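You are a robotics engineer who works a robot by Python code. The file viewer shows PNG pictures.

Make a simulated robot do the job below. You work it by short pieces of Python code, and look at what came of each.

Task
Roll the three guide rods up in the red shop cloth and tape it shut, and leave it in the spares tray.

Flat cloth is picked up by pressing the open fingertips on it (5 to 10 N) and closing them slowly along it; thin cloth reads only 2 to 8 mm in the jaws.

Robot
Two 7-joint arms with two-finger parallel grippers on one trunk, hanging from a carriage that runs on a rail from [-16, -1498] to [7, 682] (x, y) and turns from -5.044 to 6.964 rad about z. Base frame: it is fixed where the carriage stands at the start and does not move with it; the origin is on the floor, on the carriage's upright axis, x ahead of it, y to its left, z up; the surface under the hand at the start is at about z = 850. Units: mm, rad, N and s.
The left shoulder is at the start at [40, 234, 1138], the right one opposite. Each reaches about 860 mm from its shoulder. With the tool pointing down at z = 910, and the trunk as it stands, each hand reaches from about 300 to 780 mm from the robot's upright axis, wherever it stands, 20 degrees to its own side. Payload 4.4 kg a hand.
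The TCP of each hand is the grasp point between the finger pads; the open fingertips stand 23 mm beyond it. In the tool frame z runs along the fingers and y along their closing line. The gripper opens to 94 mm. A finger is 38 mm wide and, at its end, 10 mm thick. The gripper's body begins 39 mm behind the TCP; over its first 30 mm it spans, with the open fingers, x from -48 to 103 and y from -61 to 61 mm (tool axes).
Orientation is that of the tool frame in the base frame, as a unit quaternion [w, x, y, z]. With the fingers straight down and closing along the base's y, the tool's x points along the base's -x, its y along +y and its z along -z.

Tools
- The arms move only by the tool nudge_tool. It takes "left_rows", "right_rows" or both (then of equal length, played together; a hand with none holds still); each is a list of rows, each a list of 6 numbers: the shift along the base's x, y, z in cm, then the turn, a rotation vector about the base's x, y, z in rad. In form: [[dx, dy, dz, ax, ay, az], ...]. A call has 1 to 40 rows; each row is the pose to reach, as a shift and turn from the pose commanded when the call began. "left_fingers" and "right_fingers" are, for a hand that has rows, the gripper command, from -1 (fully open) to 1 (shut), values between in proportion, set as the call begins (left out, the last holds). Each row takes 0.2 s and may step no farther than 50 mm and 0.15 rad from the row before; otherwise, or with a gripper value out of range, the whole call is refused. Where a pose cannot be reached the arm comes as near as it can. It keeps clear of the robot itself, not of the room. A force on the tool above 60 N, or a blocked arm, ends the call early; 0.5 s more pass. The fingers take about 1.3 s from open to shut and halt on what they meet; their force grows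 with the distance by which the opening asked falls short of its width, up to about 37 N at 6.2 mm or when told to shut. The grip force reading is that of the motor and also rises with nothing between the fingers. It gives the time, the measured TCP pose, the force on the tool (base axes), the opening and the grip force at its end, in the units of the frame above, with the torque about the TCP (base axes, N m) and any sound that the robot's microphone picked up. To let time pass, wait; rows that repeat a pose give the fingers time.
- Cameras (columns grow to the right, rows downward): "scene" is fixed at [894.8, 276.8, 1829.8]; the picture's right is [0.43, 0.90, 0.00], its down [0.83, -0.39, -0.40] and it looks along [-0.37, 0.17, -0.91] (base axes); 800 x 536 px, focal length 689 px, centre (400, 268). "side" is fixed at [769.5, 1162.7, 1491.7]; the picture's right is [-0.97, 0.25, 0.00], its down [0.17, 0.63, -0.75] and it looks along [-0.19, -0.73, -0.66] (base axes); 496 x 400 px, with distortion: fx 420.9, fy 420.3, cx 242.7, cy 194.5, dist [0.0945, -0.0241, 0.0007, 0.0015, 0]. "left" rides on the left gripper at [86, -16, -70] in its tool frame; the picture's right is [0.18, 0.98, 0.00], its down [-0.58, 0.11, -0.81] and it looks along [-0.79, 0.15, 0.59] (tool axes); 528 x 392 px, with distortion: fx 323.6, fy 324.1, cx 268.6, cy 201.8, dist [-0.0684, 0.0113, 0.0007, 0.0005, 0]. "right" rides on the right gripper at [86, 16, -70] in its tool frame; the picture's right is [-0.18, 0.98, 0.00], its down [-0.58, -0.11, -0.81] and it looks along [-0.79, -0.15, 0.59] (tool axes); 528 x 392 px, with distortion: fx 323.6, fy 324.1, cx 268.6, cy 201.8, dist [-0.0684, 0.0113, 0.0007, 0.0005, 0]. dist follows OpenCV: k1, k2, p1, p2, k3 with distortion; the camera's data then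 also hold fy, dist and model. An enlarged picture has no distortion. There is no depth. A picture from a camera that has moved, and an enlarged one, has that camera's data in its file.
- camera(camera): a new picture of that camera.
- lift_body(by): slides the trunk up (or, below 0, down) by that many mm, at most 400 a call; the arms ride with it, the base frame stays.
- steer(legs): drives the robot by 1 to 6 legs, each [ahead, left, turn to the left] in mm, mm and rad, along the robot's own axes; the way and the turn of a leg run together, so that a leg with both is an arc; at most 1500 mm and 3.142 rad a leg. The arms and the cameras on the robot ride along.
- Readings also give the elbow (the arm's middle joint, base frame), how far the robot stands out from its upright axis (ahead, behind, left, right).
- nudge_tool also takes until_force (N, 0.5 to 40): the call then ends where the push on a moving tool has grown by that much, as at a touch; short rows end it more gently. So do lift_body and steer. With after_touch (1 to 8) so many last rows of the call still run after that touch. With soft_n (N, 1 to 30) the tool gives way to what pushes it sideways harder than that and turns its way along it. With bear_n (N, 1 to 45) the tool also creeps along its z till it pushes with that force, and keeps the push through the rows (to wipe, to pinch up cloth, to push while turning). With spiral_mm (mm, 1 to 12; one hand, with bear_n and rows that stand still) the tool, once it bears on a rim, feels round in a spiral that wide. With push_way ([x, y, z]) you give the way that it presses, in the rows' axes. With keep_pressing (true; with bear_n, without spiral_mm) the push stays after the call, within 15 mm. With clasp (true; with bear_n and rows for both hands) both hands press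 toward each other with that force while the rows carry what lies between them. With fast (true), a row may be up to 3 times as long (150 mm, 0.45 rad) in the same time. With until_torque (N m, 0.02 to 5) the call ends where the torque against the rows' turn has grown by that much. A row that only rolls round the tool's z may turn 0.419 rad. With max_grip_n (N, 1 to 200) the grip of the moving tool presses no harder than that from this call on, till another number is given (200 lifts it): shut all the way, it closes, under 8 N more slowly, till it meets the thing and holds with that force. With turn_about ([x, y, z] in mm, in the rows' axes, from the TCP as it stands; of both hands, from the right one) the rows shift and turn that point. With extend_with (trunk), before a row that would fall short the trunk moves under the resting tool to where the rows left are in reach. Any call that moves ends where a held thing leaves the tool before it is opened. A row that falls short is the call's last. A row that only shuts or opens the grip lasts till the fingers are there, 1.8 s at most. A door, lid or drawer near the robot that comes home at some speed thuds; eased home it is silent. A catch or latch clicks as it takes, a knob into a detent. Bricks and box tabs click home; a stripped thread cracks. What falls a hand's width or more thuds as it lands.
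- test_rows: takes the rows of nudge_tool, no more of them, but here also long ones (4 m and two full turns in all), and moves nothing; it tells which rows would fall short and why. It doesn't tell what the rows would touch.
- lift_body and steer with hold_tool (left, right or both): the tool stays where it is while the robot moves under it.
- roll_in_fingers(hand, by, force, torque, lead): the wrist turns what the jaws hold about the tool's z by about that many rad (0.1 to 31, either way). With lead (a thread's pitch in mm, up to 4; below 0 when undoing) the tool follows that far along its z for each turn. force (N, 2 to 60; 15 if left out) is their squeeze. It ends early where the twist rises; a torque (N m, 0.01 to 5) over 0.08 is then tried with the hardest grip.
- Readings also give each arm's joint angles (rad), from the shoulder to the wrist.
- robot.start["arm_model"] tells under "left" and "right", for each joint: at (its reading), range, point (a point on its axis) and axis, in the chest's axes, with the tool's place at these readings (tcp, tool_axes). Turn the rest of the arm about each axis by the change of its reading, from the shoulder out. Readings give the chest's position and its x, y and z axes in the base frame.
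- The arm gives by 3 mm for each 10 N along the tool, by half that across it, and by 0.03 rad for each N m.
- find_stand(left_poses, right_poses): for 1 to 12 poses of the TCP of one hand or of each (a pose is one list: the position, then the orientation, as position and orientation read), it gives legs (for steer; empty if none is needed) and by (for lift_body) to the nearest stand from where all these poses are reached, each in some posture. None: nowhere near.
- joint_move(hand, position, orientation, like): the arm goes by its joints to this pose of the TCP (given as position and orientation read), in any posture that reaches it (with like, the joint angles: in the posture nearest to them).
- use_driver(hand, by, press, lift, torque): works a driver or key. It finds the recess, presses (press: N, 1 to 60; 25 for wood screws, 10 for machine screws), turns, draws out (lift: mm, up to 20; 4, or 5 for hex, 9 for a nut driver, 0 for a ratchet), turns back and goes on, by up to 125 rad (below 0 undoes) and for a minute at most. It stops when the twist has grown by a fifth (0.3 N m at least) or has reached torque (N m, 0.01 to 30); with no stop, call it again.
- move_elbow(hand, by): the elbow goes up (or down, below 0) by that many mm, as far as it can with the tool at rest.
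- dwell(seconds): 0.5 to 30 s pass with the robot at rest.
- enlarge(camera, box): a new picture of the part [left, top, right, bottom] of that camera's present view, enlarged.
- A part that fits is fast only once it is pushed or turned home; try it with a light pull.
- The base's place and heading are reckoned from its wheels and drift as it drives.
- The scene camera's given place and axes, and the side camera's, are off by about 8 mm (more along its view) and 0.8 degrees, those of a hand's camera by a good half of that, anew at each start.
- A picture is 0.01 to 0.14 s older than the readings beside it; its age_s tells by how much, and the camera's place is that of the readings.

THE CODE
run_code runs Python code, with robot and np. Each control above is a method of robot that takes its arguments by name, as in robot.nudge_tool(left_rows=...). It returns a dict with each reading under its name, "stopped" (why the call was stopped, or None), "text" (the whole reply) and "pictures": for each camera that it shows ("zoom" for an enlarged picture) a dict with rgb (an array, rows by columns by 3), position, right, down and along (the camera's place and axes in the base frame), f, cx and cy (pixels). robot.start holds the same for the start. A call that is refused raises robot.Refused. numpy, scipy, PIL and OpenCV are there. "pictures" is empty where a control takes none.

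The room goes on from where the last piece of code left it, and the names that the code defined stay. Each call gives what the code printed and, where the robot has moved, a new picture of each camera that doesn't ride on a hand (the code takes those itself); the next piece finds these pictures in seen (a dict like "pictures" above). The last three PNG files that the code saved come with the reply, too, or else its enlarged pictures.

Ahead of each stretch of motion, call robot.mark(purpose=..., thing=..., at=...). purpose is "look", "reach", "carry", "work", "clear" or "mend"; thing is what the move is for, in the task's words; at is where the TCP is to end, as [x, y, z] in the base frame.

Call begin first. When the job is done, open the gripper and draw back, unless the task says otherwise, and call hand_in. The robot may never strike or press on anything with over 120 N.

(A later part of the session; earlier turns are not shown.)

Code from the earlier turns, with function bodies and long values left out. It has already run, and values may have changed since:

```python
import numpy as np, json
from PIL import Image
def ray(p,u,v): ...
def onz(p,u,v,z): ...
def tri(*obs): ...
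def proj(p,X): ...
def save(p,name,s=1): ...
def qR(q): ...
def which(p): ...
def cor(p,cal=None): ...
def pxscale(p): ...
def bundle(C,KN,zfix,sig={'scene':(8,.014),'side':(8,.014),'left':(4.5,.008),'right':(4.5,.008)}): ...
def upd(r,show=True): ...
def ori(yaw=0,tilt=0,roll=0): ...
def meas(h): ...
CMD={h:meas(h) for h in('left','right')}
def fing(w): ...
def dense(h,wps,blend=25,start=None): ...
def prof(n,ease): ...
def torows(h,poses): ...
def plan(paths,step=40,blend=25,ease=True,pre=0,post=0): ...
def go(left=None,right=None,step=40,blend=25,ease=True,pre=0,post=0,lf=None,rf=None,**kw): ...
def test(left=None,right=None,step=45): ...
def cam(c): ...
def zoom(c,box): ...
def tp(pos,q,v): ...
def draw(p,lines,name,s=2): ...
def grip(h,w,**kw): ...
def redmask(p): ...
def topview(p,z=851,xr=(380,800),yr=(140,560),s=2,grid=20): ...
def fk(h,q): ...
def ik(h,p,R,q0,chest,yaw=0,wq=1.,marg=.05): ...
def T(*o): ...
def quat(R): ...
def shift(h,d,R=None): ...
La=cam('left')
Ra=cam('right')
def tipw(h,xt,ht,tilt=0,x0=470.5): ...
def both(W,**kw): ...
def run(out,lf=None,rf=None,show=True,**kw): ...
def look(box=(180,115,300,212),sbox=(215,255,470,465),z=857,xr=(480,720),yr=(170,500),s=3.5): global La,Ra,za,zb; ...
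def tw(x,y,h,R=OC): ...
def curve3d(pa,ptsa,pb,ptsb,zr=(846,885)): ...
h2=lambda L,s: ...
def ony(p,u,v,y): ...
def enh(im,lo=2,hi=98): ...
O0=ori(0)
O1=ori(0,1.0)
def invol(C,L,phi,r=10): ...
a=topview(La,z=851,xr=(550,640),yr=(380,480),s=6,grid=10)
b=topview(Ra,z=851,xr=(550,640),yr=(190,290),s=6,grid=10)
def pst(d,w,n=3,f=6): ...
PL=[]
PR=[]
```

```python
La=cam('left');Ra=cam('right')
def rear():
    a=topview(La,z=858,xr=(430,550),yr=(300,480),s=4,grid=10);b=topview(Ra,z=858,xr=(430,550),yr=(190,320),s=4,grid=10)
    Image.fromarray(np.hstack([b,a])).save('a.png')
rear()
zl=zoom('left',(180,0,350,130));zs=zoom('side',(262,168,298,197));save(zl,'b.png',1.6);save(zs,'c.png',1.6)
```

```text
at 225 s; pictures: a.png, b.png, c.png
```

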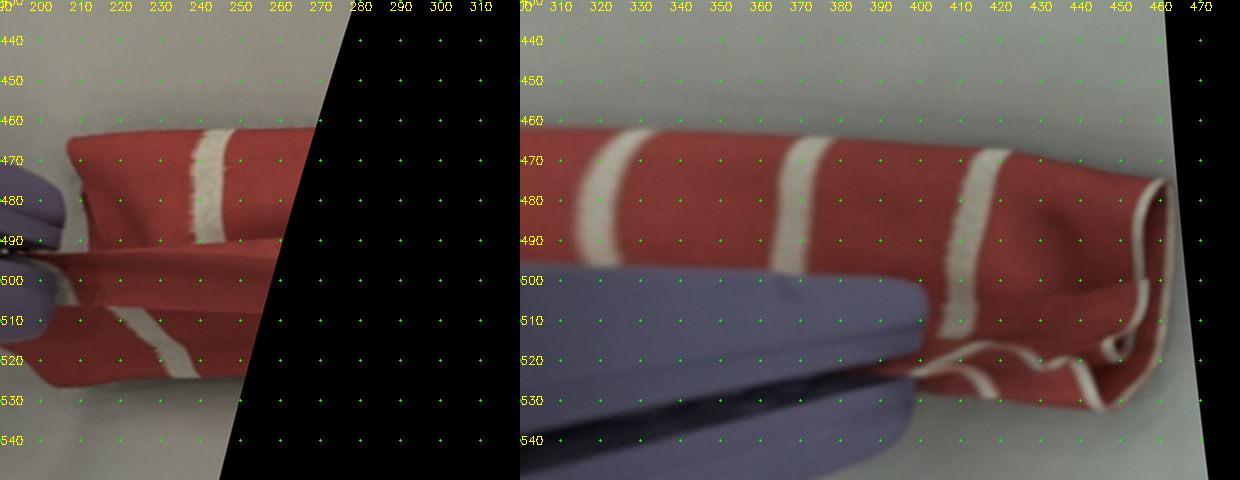

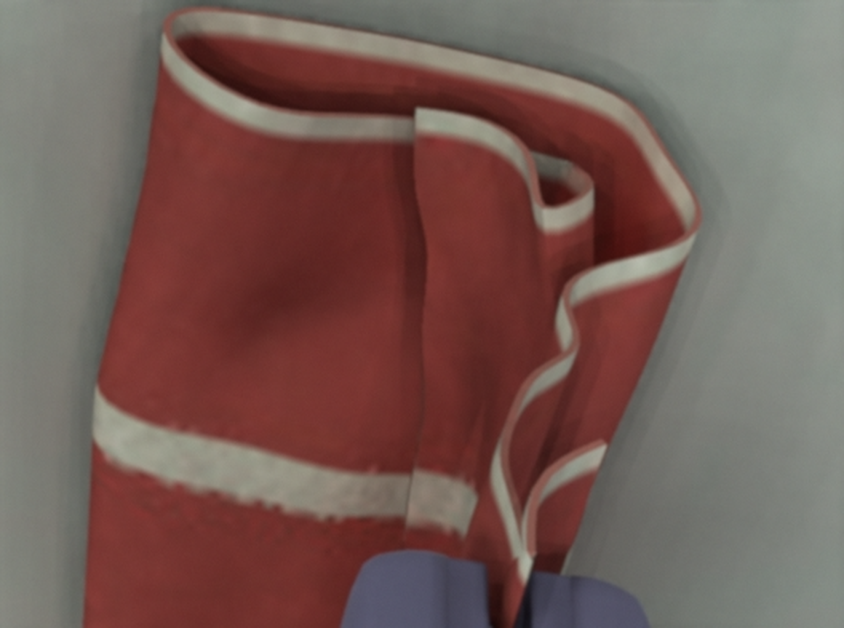

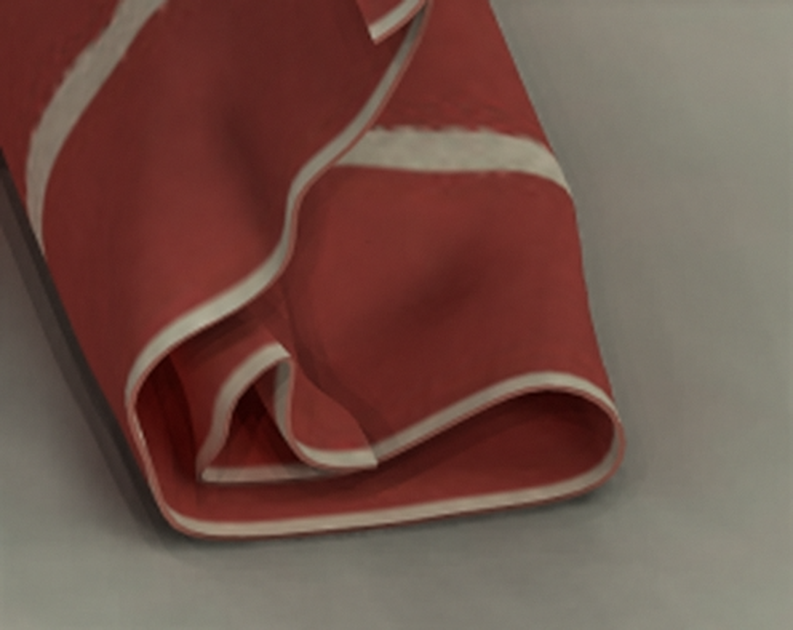

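```python
robot.mark(purpose='mend',thing='tail of the red shop cloth, laid flat again so the bundle can be rolled from behind',at=[598,435,877])
go(left=[tw(514,435.5,77,ori(-2,-5)),tw(526,435.5,90,ori(-2,0))],right=[tw(511,226.5,77,ori(-1,-5)),tw(523,226.5,90,ori(-1,0))],step=5,blend=8)
look(box=(225,110,325,200),sbox=(195,215,450,425),xr=(410,660))
rear()
```

```text
t 227.5 stopped: None
   left [525.8, 437.1, 963.7] cmd [526.  435.5 963. ] F [0.6, -0.7, 0.0] T [-0.05, -0.05, 0.02] open 1.8 g 21.6
   right [522.7, 227.6, 960.9] cmd [523.  226.5 963. ] F [-0.1, 0.5, -0.1] T [0.03, -0.02, 0.01] open 2.0 g 22.6
at 228 s; pictures: scene, side, b.png, c.png, a.png
```

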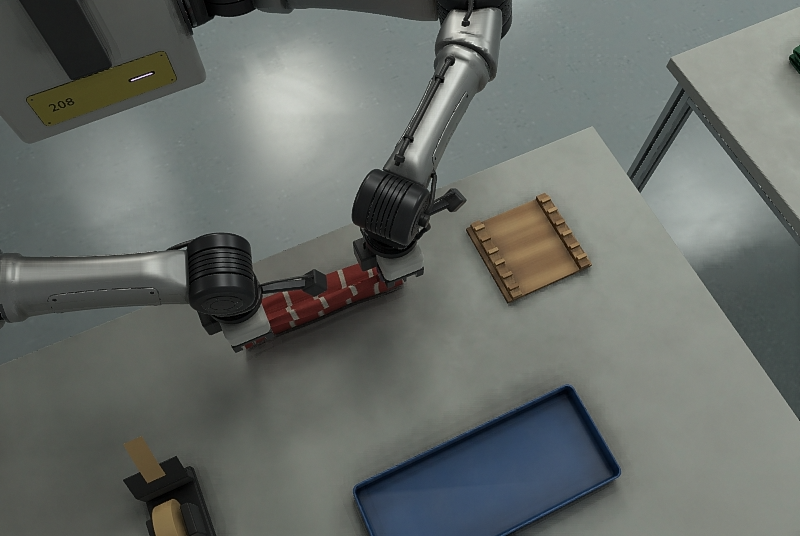

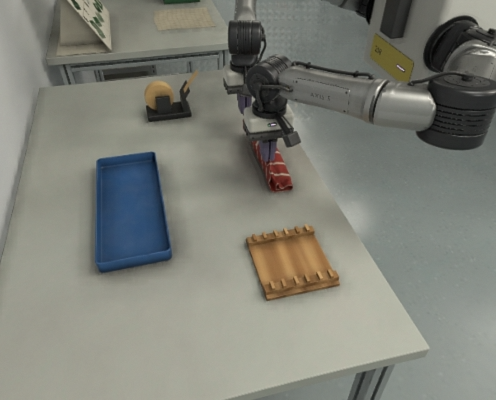

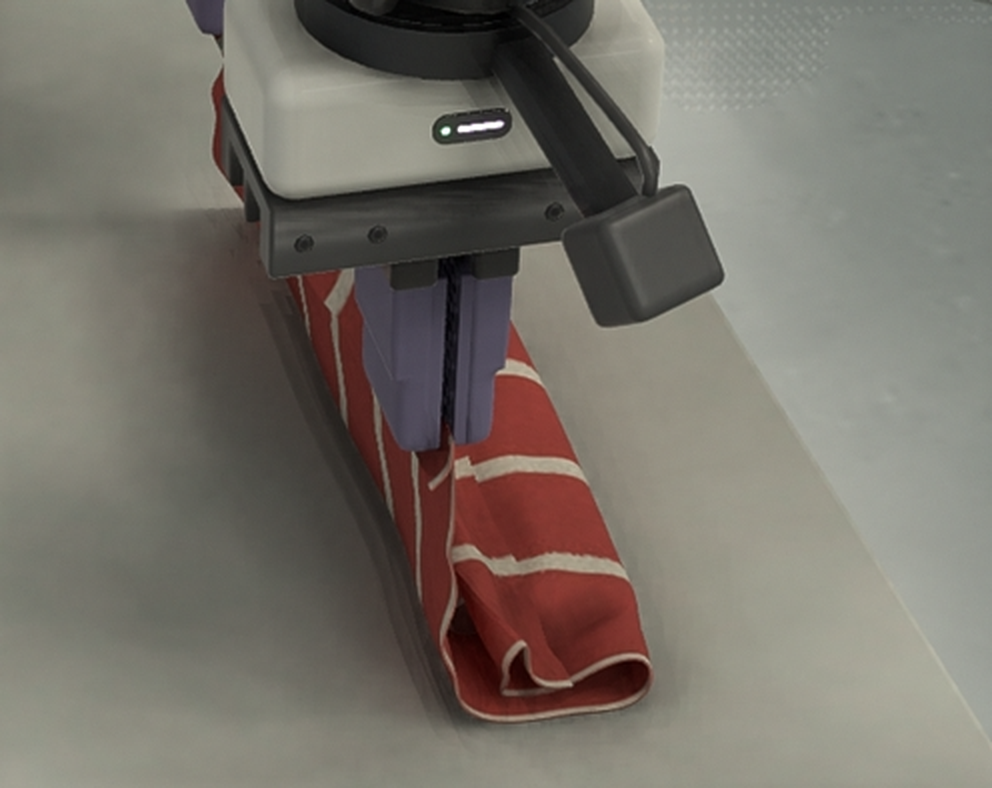

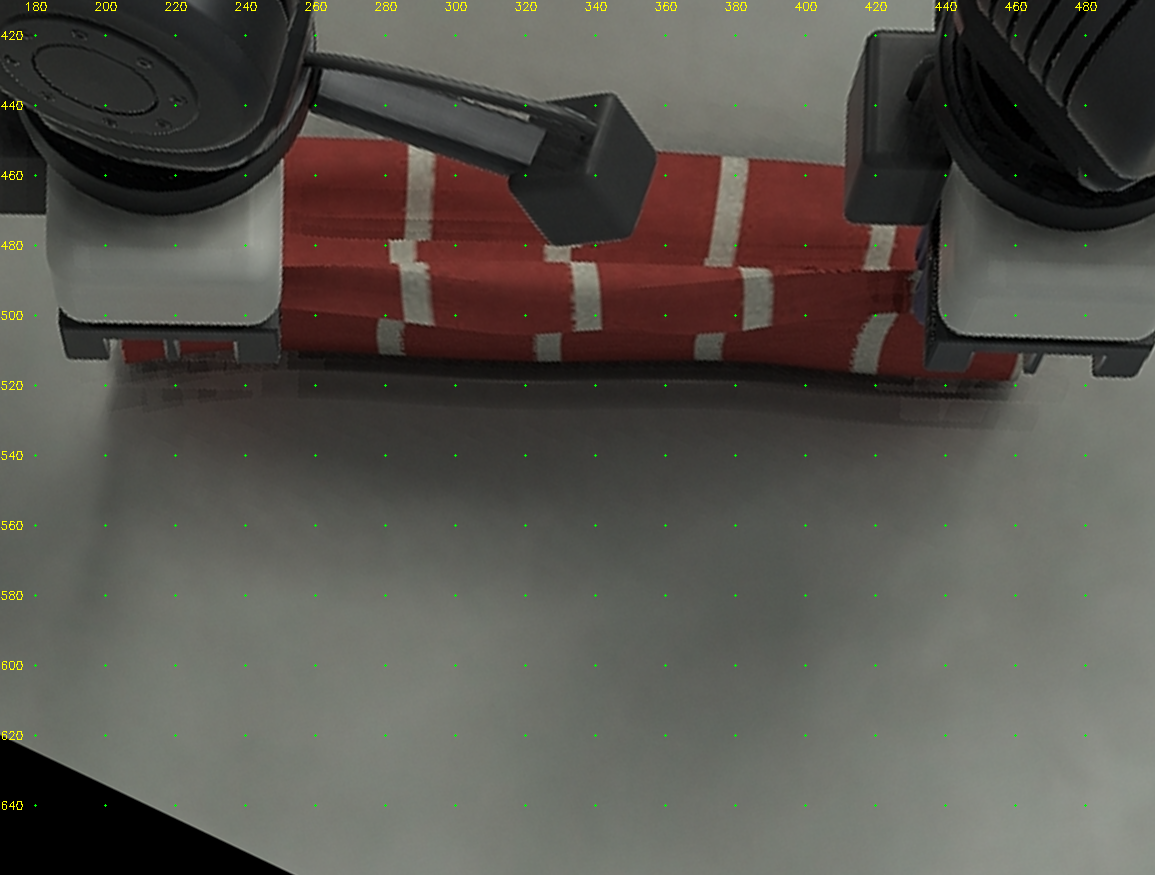

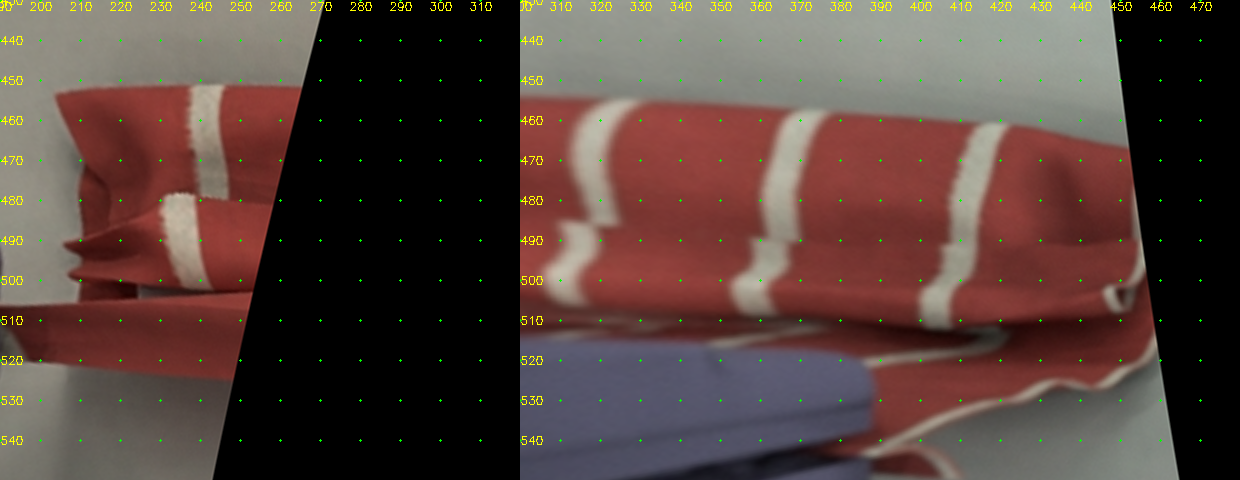

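```python
go(left=[tw(562,435,70),tw(588,435,38),tw(597,435,16),tw(596,435,4.5)],right=[tw(559,227,69,O0),tw(585,227,37,O0),tw(594,227,16,O0),tw(593,227,5,O0)],step=16,blend=12)
robot.mark(purpose='reach',thing='rear of the bundle, to roll it',at=[490,410,905])
go(left=[tw(600,435,9),tw(598,434,34)],right=[tw(597,227,9,O0),tw(595,228,34,O0)],lf=22,rf=22,pre=1,step=16,blend=5)
OR=ori(-2,-8)
def rp(x,y,h,R=OR,w=94):
    # pose with the rear pad's tip edge at (x,y,h)
    return (np.array([x,y,850+h])-R.apply([0,-w/2,23]),R)
print(OR.apply([0,1,0]))
go(left=[rp(450,408,30)],right=[rp(442,242,30)],lf=94,rf=94,step=30)
look(box=(225,115,325,200),sbox=(195,215,450,425),xr=(410,660))
```

```text
t 233.7 stopped: None
   left [596.0, 436.7, 878.0] cmd [596.  435.  877.5] F [0.7, -0.1, 0.1] T [0.0, -0.01, 0.04] open 1.8 g 21.6
   right [592.6, 227.2, 877.5] cmd [593. 227. 878.] F [-0.3, 0.0, 0.1] T [-0.02, 0.0, -0.01] open 2.0 g 22.5
t 235.4 stopped: None
   left [598.6, 436.6, 908.3] cmd [598. 434. 907.] F [-0.8, 0.2, -0.3] T [-0.03, -0.02, 0.0] open 21.6 g 0.0
   right [594.2, 228.3, 905.0] cmd [595. 228. 907.] F [-0.7, 0.9, 0.1] T [0.02, 0.02, -0.01] open 21.8 g 0.1
[ 0.98966482 -0.03455986  0.1391731 ]
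t 237.1 stopped: None
   left [492.5, 408.8, 908.1] cmd [493.3 406.5 909.3] F [-0.2, -0.4, 0.4] T [0.01, -0.03, 0.01] open 94.0 g 0.1
   right [486.0, 240.5, 907.6] cmd [485.3 240.5 909.3] F [-1.2, 0.5, 0.5] T [-0.02, 0.02, -0.01] open 94.1 g 0.0
at 237 s; pictures: scene, side, a.png, b.png, c.png
```

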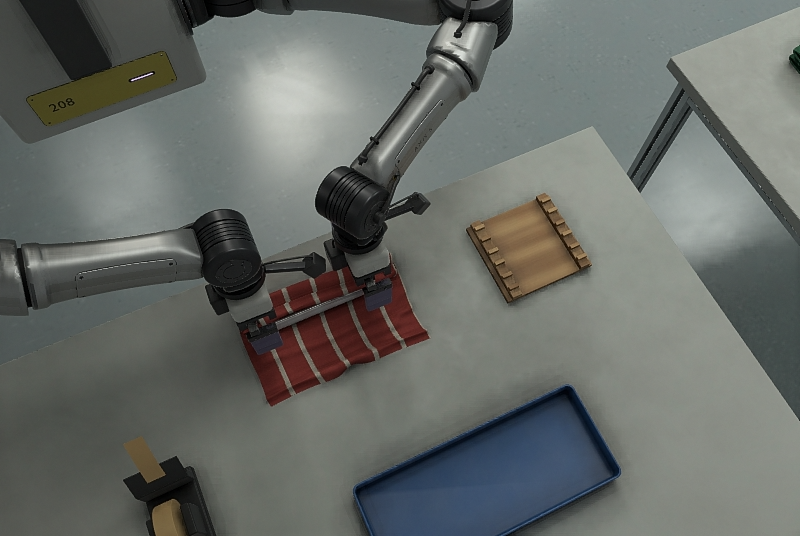

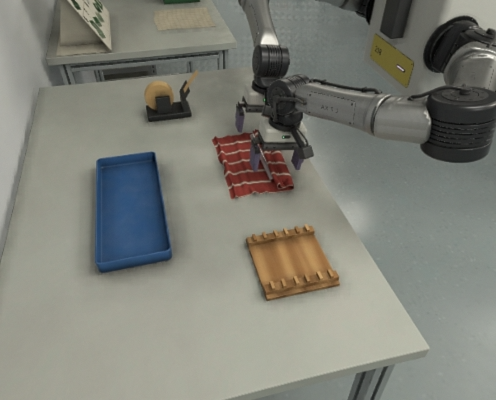

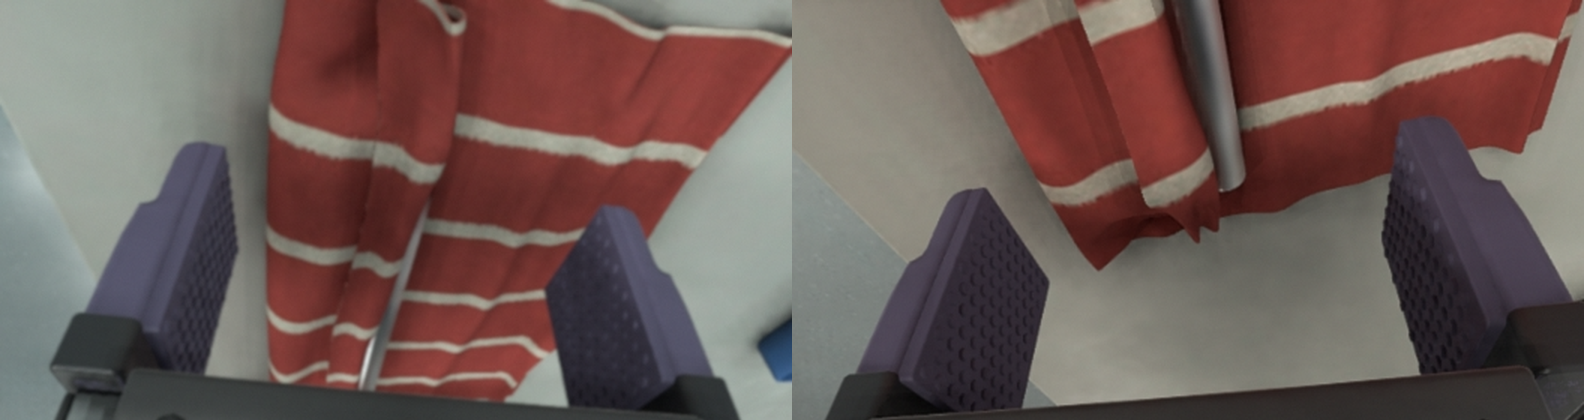

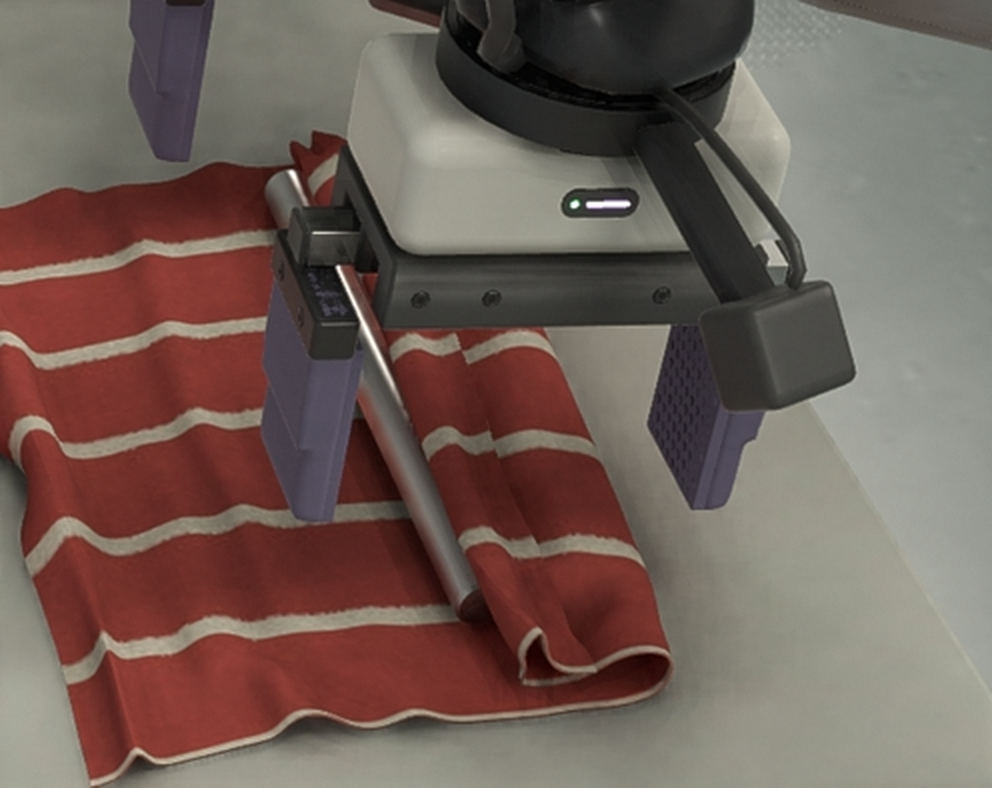

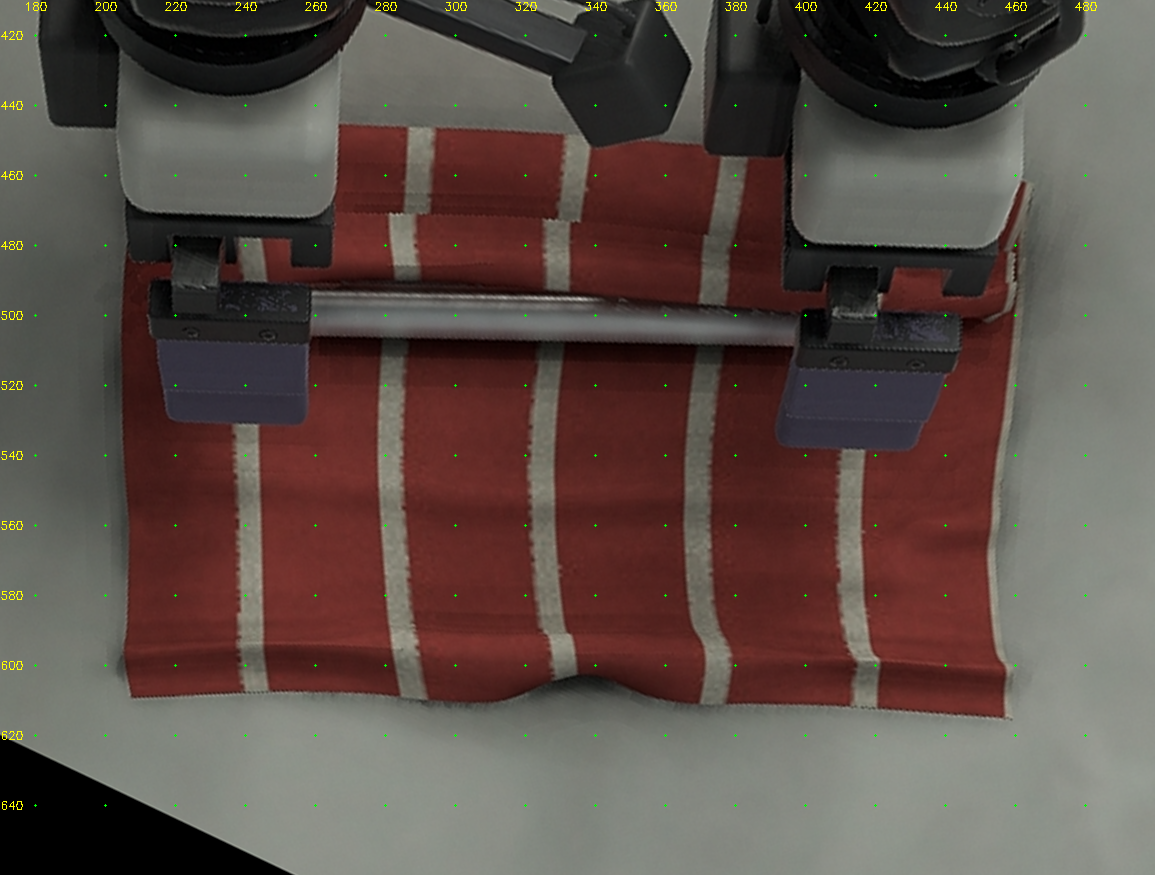

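```python
def tipnow(h,w=94):
    p,R=meas(h);return (p+R.apply([0,-w/2,23])-[0,0,850]).round(1)
go(left=[rp(450,408,10)],right=[rp(441,242,10)],step=10)
go(left=[rp(451,408,3)],right=[rp(442,242,3)],step=2.5,ease=False,until_force=3)
print(tipnow('left'),tipnow('right'))
La=cam('left');Ra=cam('right')
def rear(xr=(430,570)):
    a=topview(La,z=858,xr=xr,yr=(340,480),s=4,grid=10);b=topview(Ra,z=858,xr=xr,yr=(190,320),s=4,grid=10)
    Image.fromarray(np.hstack([b,a])).save('a.png')
rear()
```

```text
t 238.2 stopped: None
   left [494.8, 406.5, 888.8] cmd [493.3 406.5 889.3] F [-0.1, 0.0, 0.2] T [0.02, 0.01, -0.03] open 94.0 g 0.1
   right [483.3, 241.1, 887.7] cmd [484.3 240.5 889.3] F [0.2, 0.1, -0.1] T [0.01, 0.0, 0.02] open 94.1 g 0.1
t 239.1 stopped: None
   left [493.7, 407.1, 882.1] cmd [494.3 406.5 882.3] F [-1.1, -0.1, -0.2] T [0.0, 0.01, -0.04] open 94.0 g 0.1
   right [484.4, 241.2, 880.3] cmd [485.3 240.5 882.3] F [-0.6, 0.1, 0.5] T [-0.02, 0.04, 0.04] open 94.1 g 0.0
[450.2 408.5   3.1] [441.1 242.7   0.9]
at 239 s; pictures: scene, side, a.png
```

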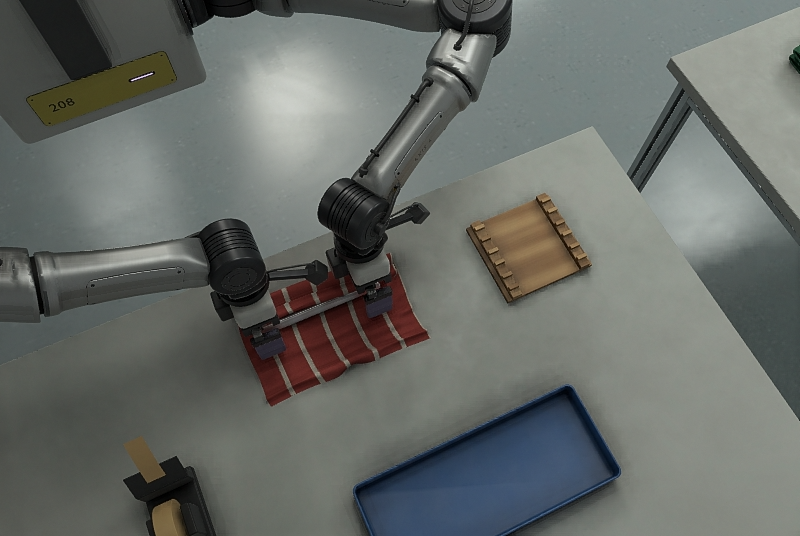

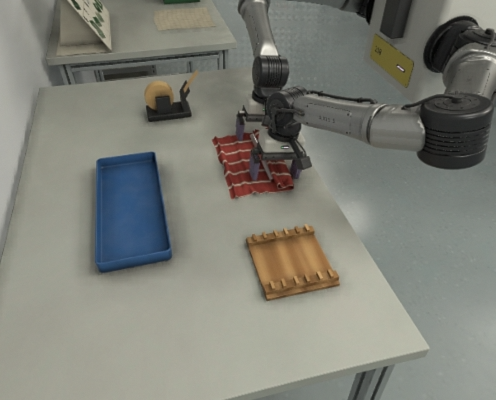

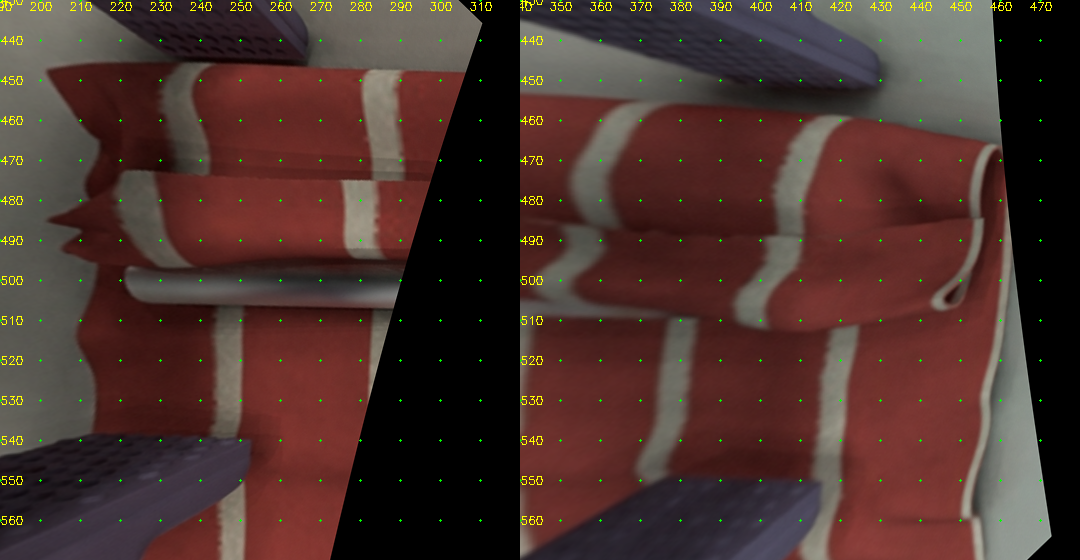

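```python
robot.mark(purpose='work',thing='bundle of rods, rolled up in the red shop cloth',at=[510,408,884])
ZO={'left':0.,'right':1.5};YY={'left':408,'right':242}
def stroke(x0,adv=13,back=True,hb=3.):
    pts=[(-1.5,hb),(0.5,hb+.3),(3.2,5.9),(6.2,8.9),(9,11.4),(12,13.4),(15.5,14.8),(15.5,14.8)]
    if back: pts+=[(adv-4,14),(adv-5,8.5),(adv-4.5,5),(adv-4,hb)]
    r=run({h:[rp(x0[h]+dx,YY[h],z+ZO[h]) for dx,z in pts] for h in x0})
    print(tipnow('left'),tipnow('right'))
stroke({'left':458,'right':447},back=False)
look(box=(225,115,325,200),sbox=(195,215,450,425),xr=(410,660));rear()
```

```text
t 241.0 stopped: None
   left [516.7, 407.3, 894.6] cmd [516.8 406.5 894.1] F [-0.6, -0.1, 0.6] T [-0.03, 0.03, -0.01] open 94.0 g 0.0
   right [504.7, 240.9, 894.3] cmd [505.8 240.5 895.6] F [-1.0, 0.5, -0.4] T [-0.05, -0.03, 0.03] open 94.1 g 0.0
[473.2 408.7  15.6] [461.4 242.4  14.9]
at 241 s; pictures: scene, side, b.png, c.png, a.png
```

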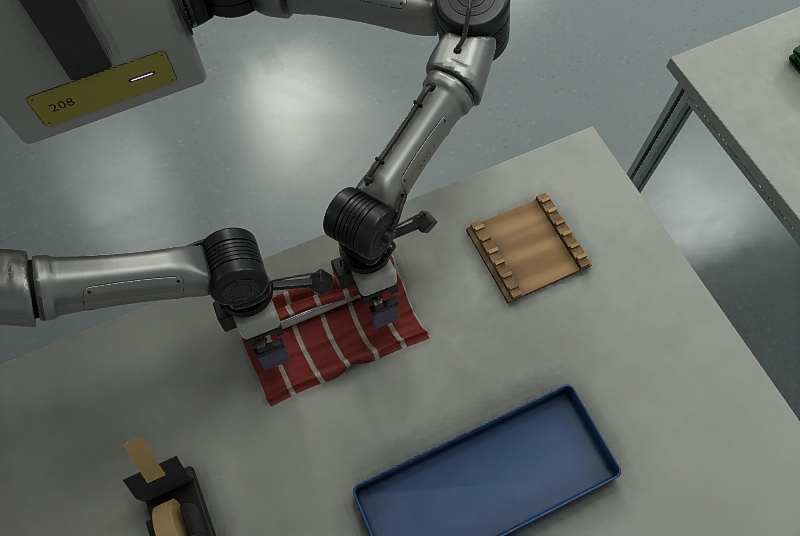

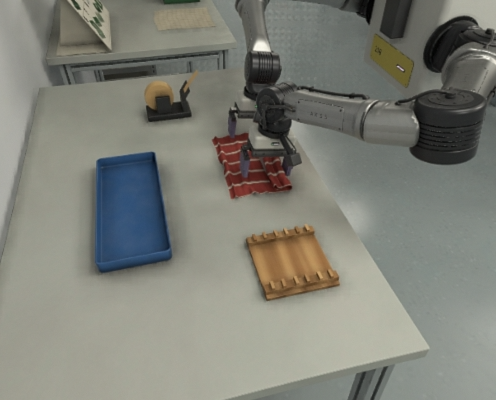

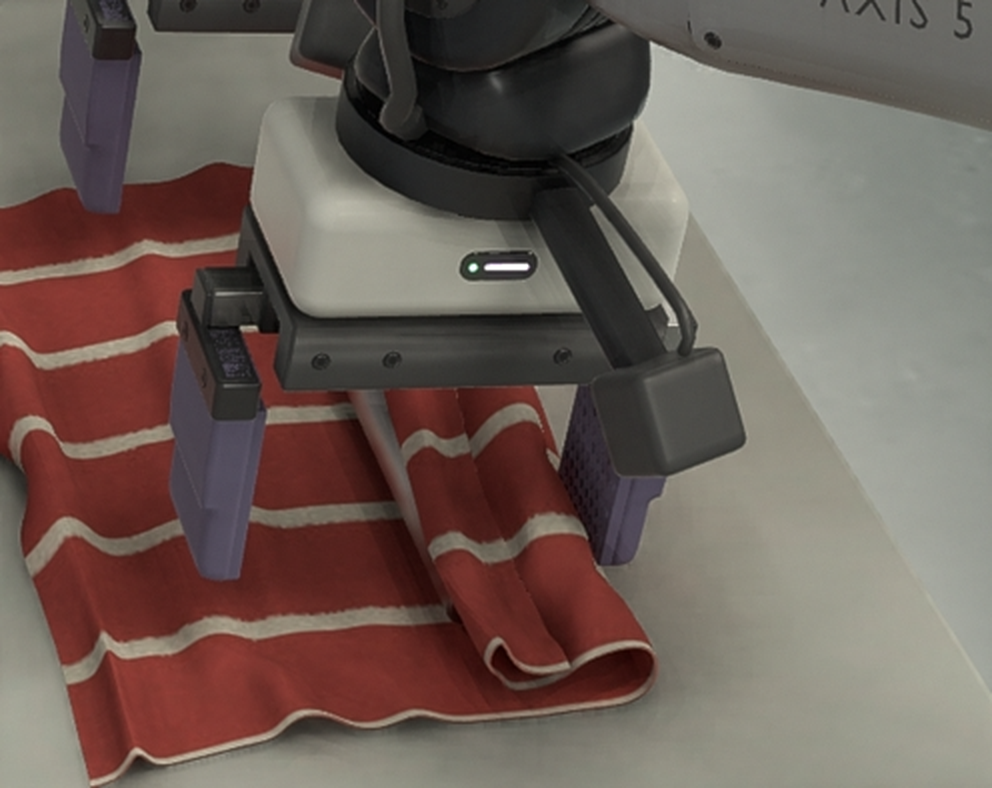

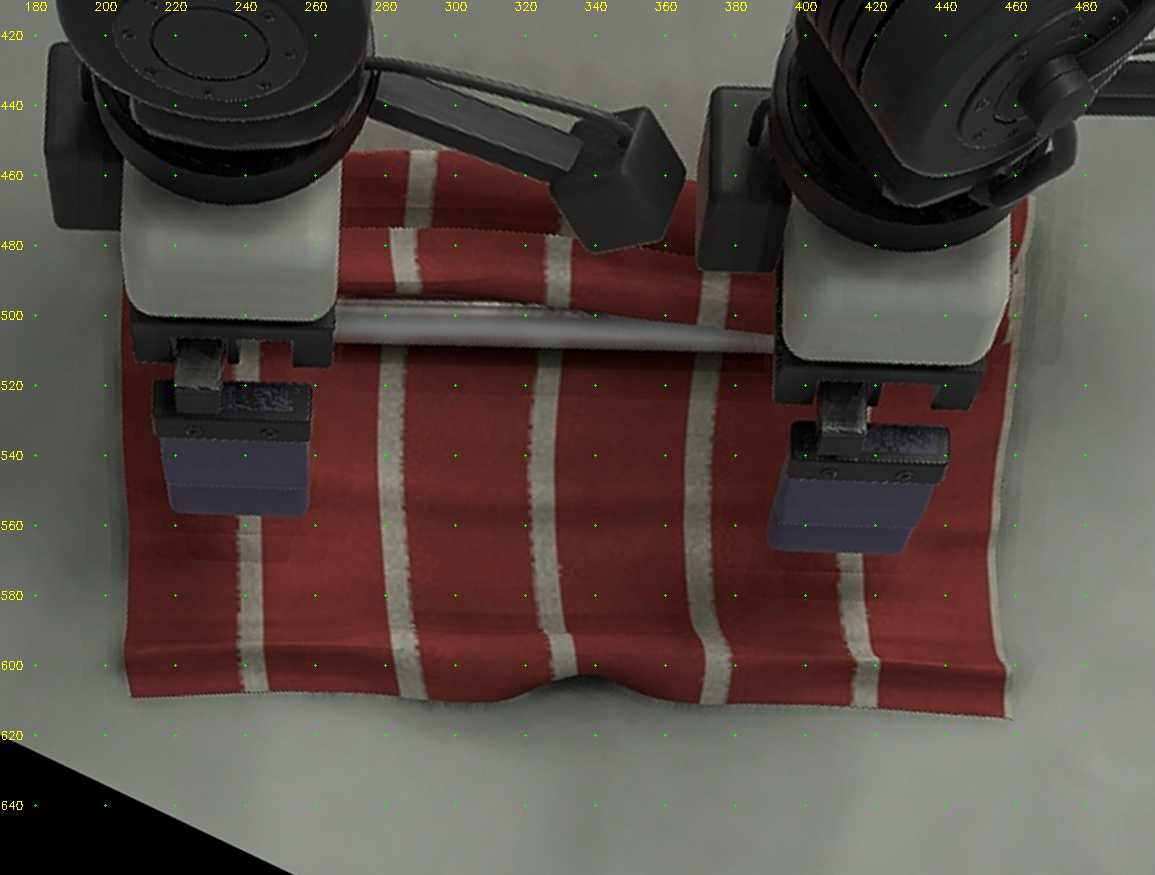

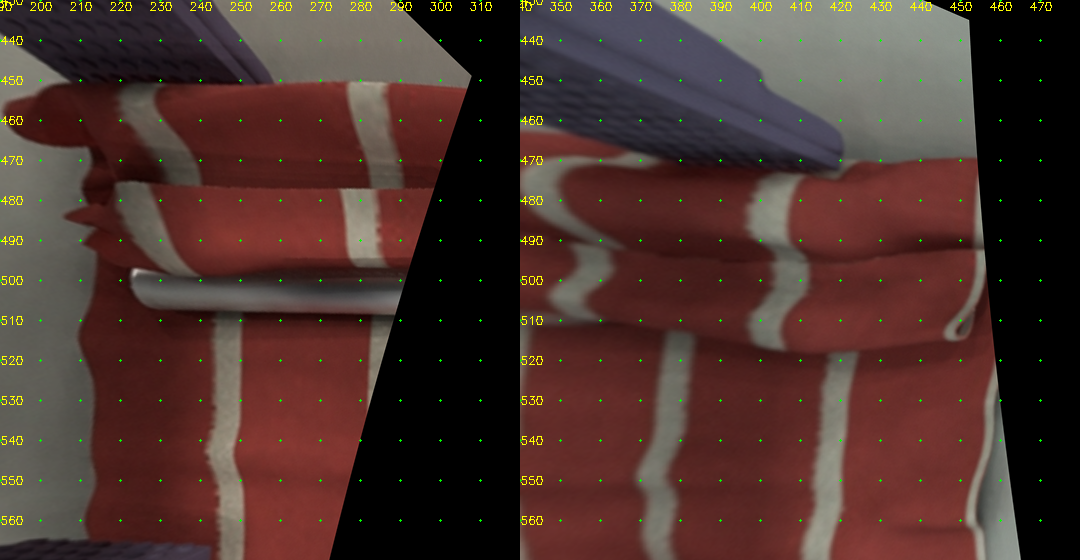

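```python
robot.mark(purpose='mend',thing='inner hem of the red shop cloth, to draw it tight over the rods',at=[505,451,905])
go(left=[rp(466,410,24),rp(464,422,40)],right=[rp(453,241,25),rp(450,232,43)],step=18,blend=8)
go(left=[tw(505,451,40)],right=[tw(492,206,40)],lf=24,rf=30,step=12)
zl=zoom('left',(180,40,340,160));zr=zoom('right',(160,20,320,140));zs=zoom('side',(255,122,305,196));zt=zoom('scene',(225,255,405,355))
save(zl,'a.png',1.6);save(zr,'b.png',1.6);save(zs,'c.png',2.5)
```

```text
t 242.2 stopped: None
   left [507.2, 420.2, 919.7] cmd [507.3 420.5 919.3] F [0.5, 0.3, 0.6] T [0.03, 0.02, 0.02] open 94.0 g 0.2
   right [494.5, 230.0, 921.6] cmd [493.3 230.5 922.3] F [0.3, 0.0, 0.0] T [-0.01, 0.0, -0.01] open 94.1 g 0.0
t 243.9 stopped: None
   left [505.1, 451.9, 914.0] cmd [505. 451. 913.] F [-0.3, 0.7, -0.3] T [0.0, 0.02, 0.02] open 24.1 g 0.1
   right [491.3, 205.4, 911.4] cmd [492. 206. 913.] F [-0.6, -0.4, 0.3] T [0.01, 0.02, 0.05] open 29.8 g 0.1
at 244 s; pictures: scene, side, a.png, b.png, c.png
```

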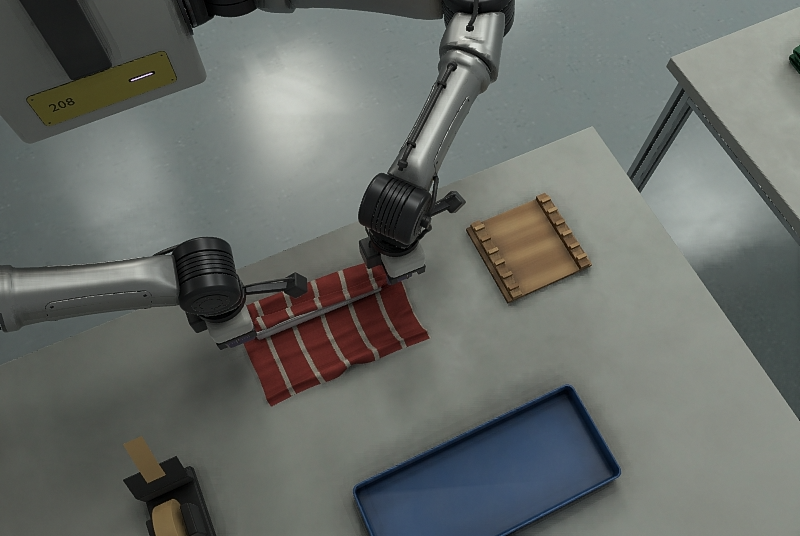

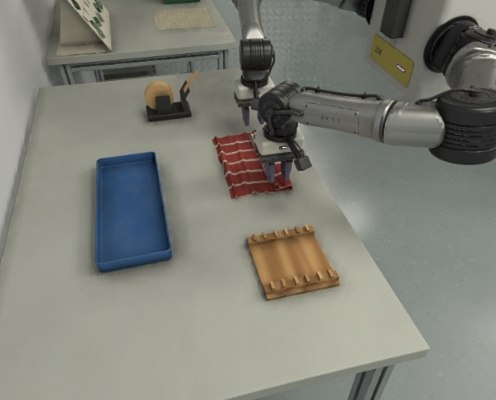

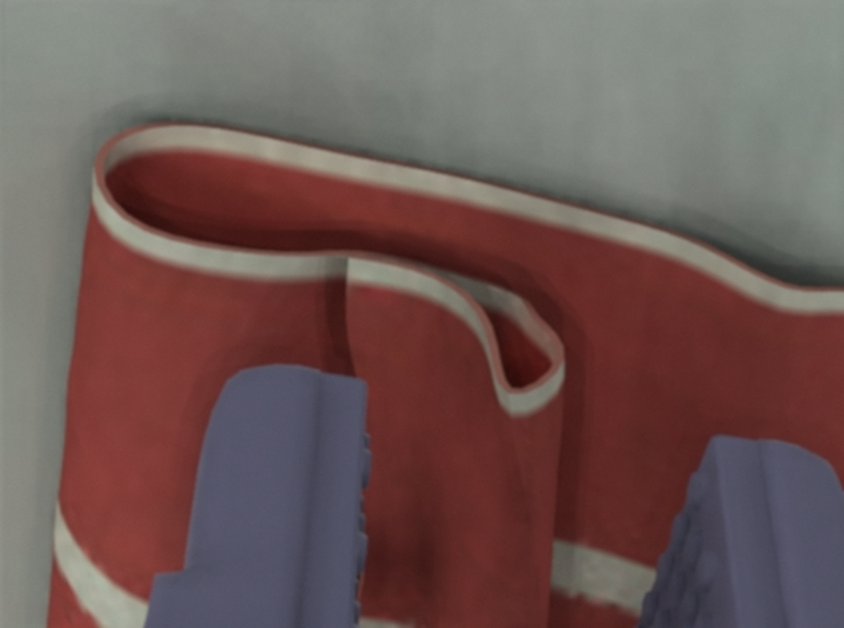

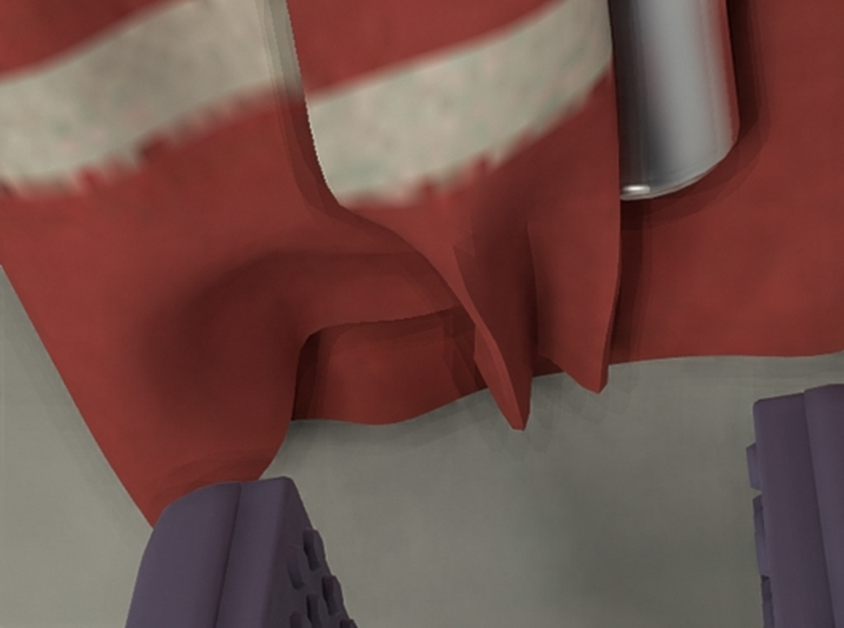

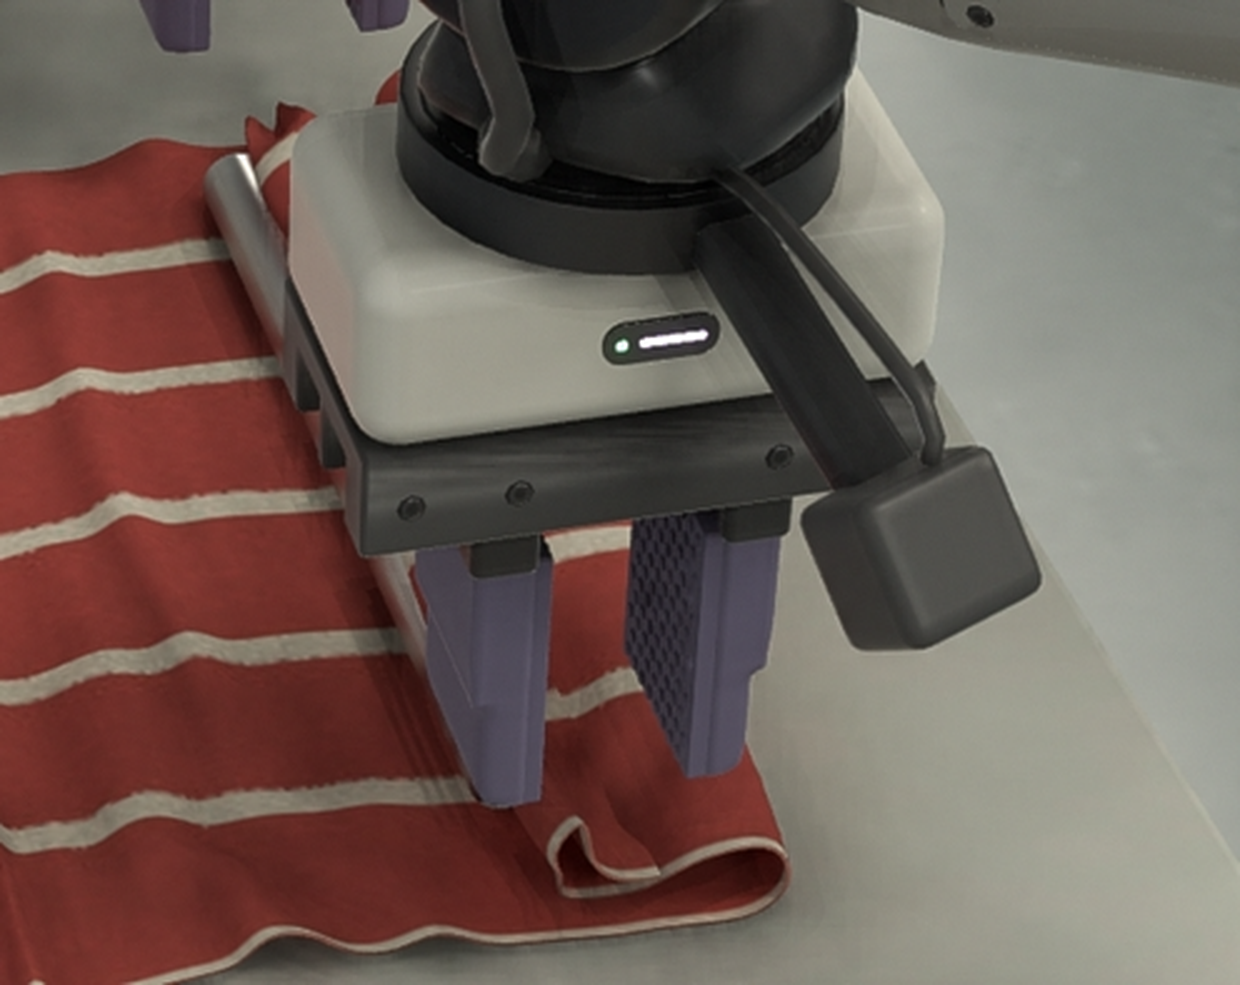

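```python
for n,a,b in (('L edge',(348,258),(658,872)),('L peak',(515,390),(578,818)),('L front',(562,360),(548,850)),('L bottom',(522,297),(560,893))):
    print(n,T((zl,a[0]/1.6,a[1]/1.6),(zs,b[0]/2.5,b[1]/2.5)))
for n,a,b in (('R pt1',(520,429),(281,102)),('R pt2',(600,392),(249,116)),('R C end top',(636,195),(243,155))):
    print(n,T((zr,a[0]/1.6,a[1]/1.6),(zs,b[0]/2.5,b[1]/2.5)))
Image.fromarray(topview(zt,z=860,xr=(430,630),yr=(195,470),s=4,grid=10)).save('a.png')
```

```text
L edge (array([491. , 459.9, 861. ]), [0.7, 0.7])
L peak (array([505.8, 459.3, 875.4]), [0.2, 0.2])
L front (array([510.2, 457.3, 867.6]), [0.4, 0.4])
L bottom (array([507.1, 455.1, 855.9]), [0.8, 0.8])
R pt1 (array([487.5, 208. , 862.1]), [0.5, 0.5])
R pt2 (array([494.7, 209.1, 860.6]), [0.6, 0.6])
R C end top (array([501.1, 227.1, 863.5]), [0.6, 0.6])
at 244 s; pictures: a.png
```

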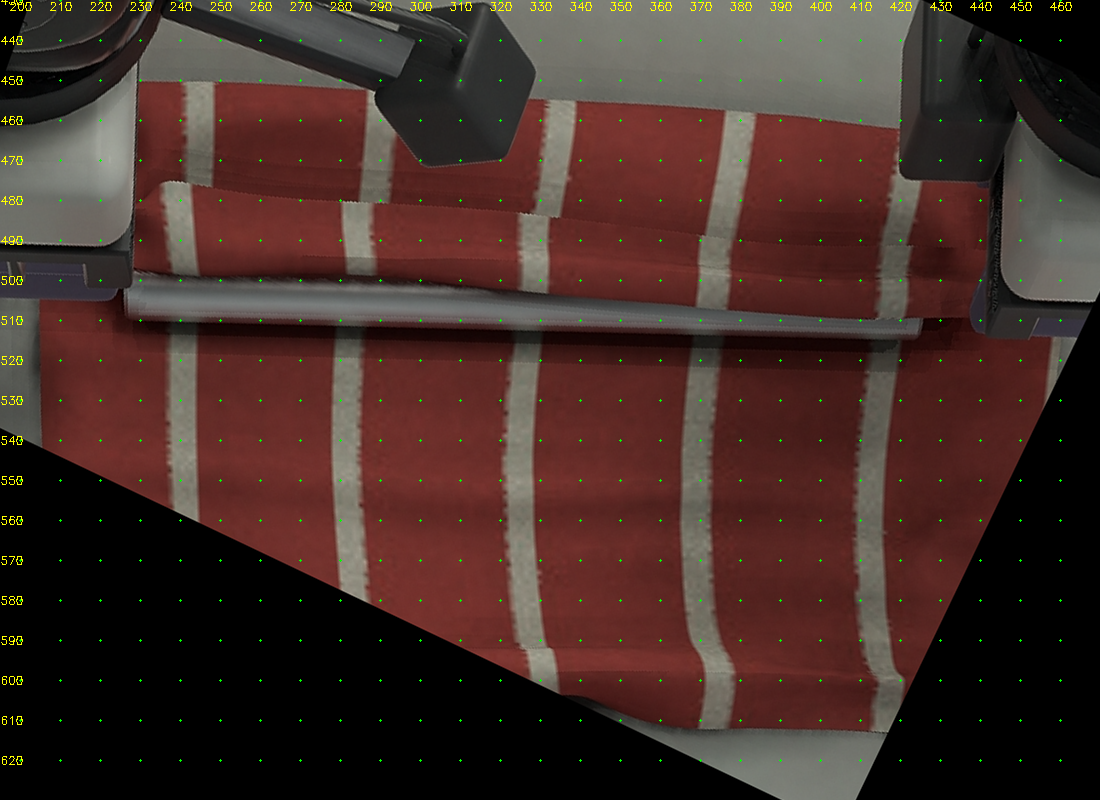

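```python
go(left=[tw(504,453,27)],right=[tw(492,205,23)],lf=20,rf=20,step=12)
go(left=[tw(504,453,13)],right=[tw(492,205,7.5)],step=4,ease=False,until_force=4)
look(box=(240,120,320,200),sbox=(195,215,450,425),xr=(410,660))
```

```text
t 244.8 stopped: None
   left [503.2, 453.9, 899.8] cmd [504. 453. 900.] F [0.1, 0.0, 0.6] T [0.02, -0.01, 0.01] open 20.4 g 0.1
   right [492.1, 205.0, 896.9] cmd [492. 205. 896.] F [-0.5, 0.5, -0.3] T [-0.01, 0.04, 0.01] open 19.8 g 0.0
t 246.0 stopped: None
   left [504.4, 454.8, 885.8] cmd [504. 453. 886.] F [0.4, 0.2, -0.3] T [0.01, -0.03, -0.02] open 20.4 g 0.0
   right [491.6, 204.9, 879.5] cmd [492.  205.  880.5] F [-0.7, -1.1, -0.7] T [0.08, -0.02, -0.01] open 19.8 g 0.0
at 246 s; pictures: scene, side, a.png, b.png, c.png
```

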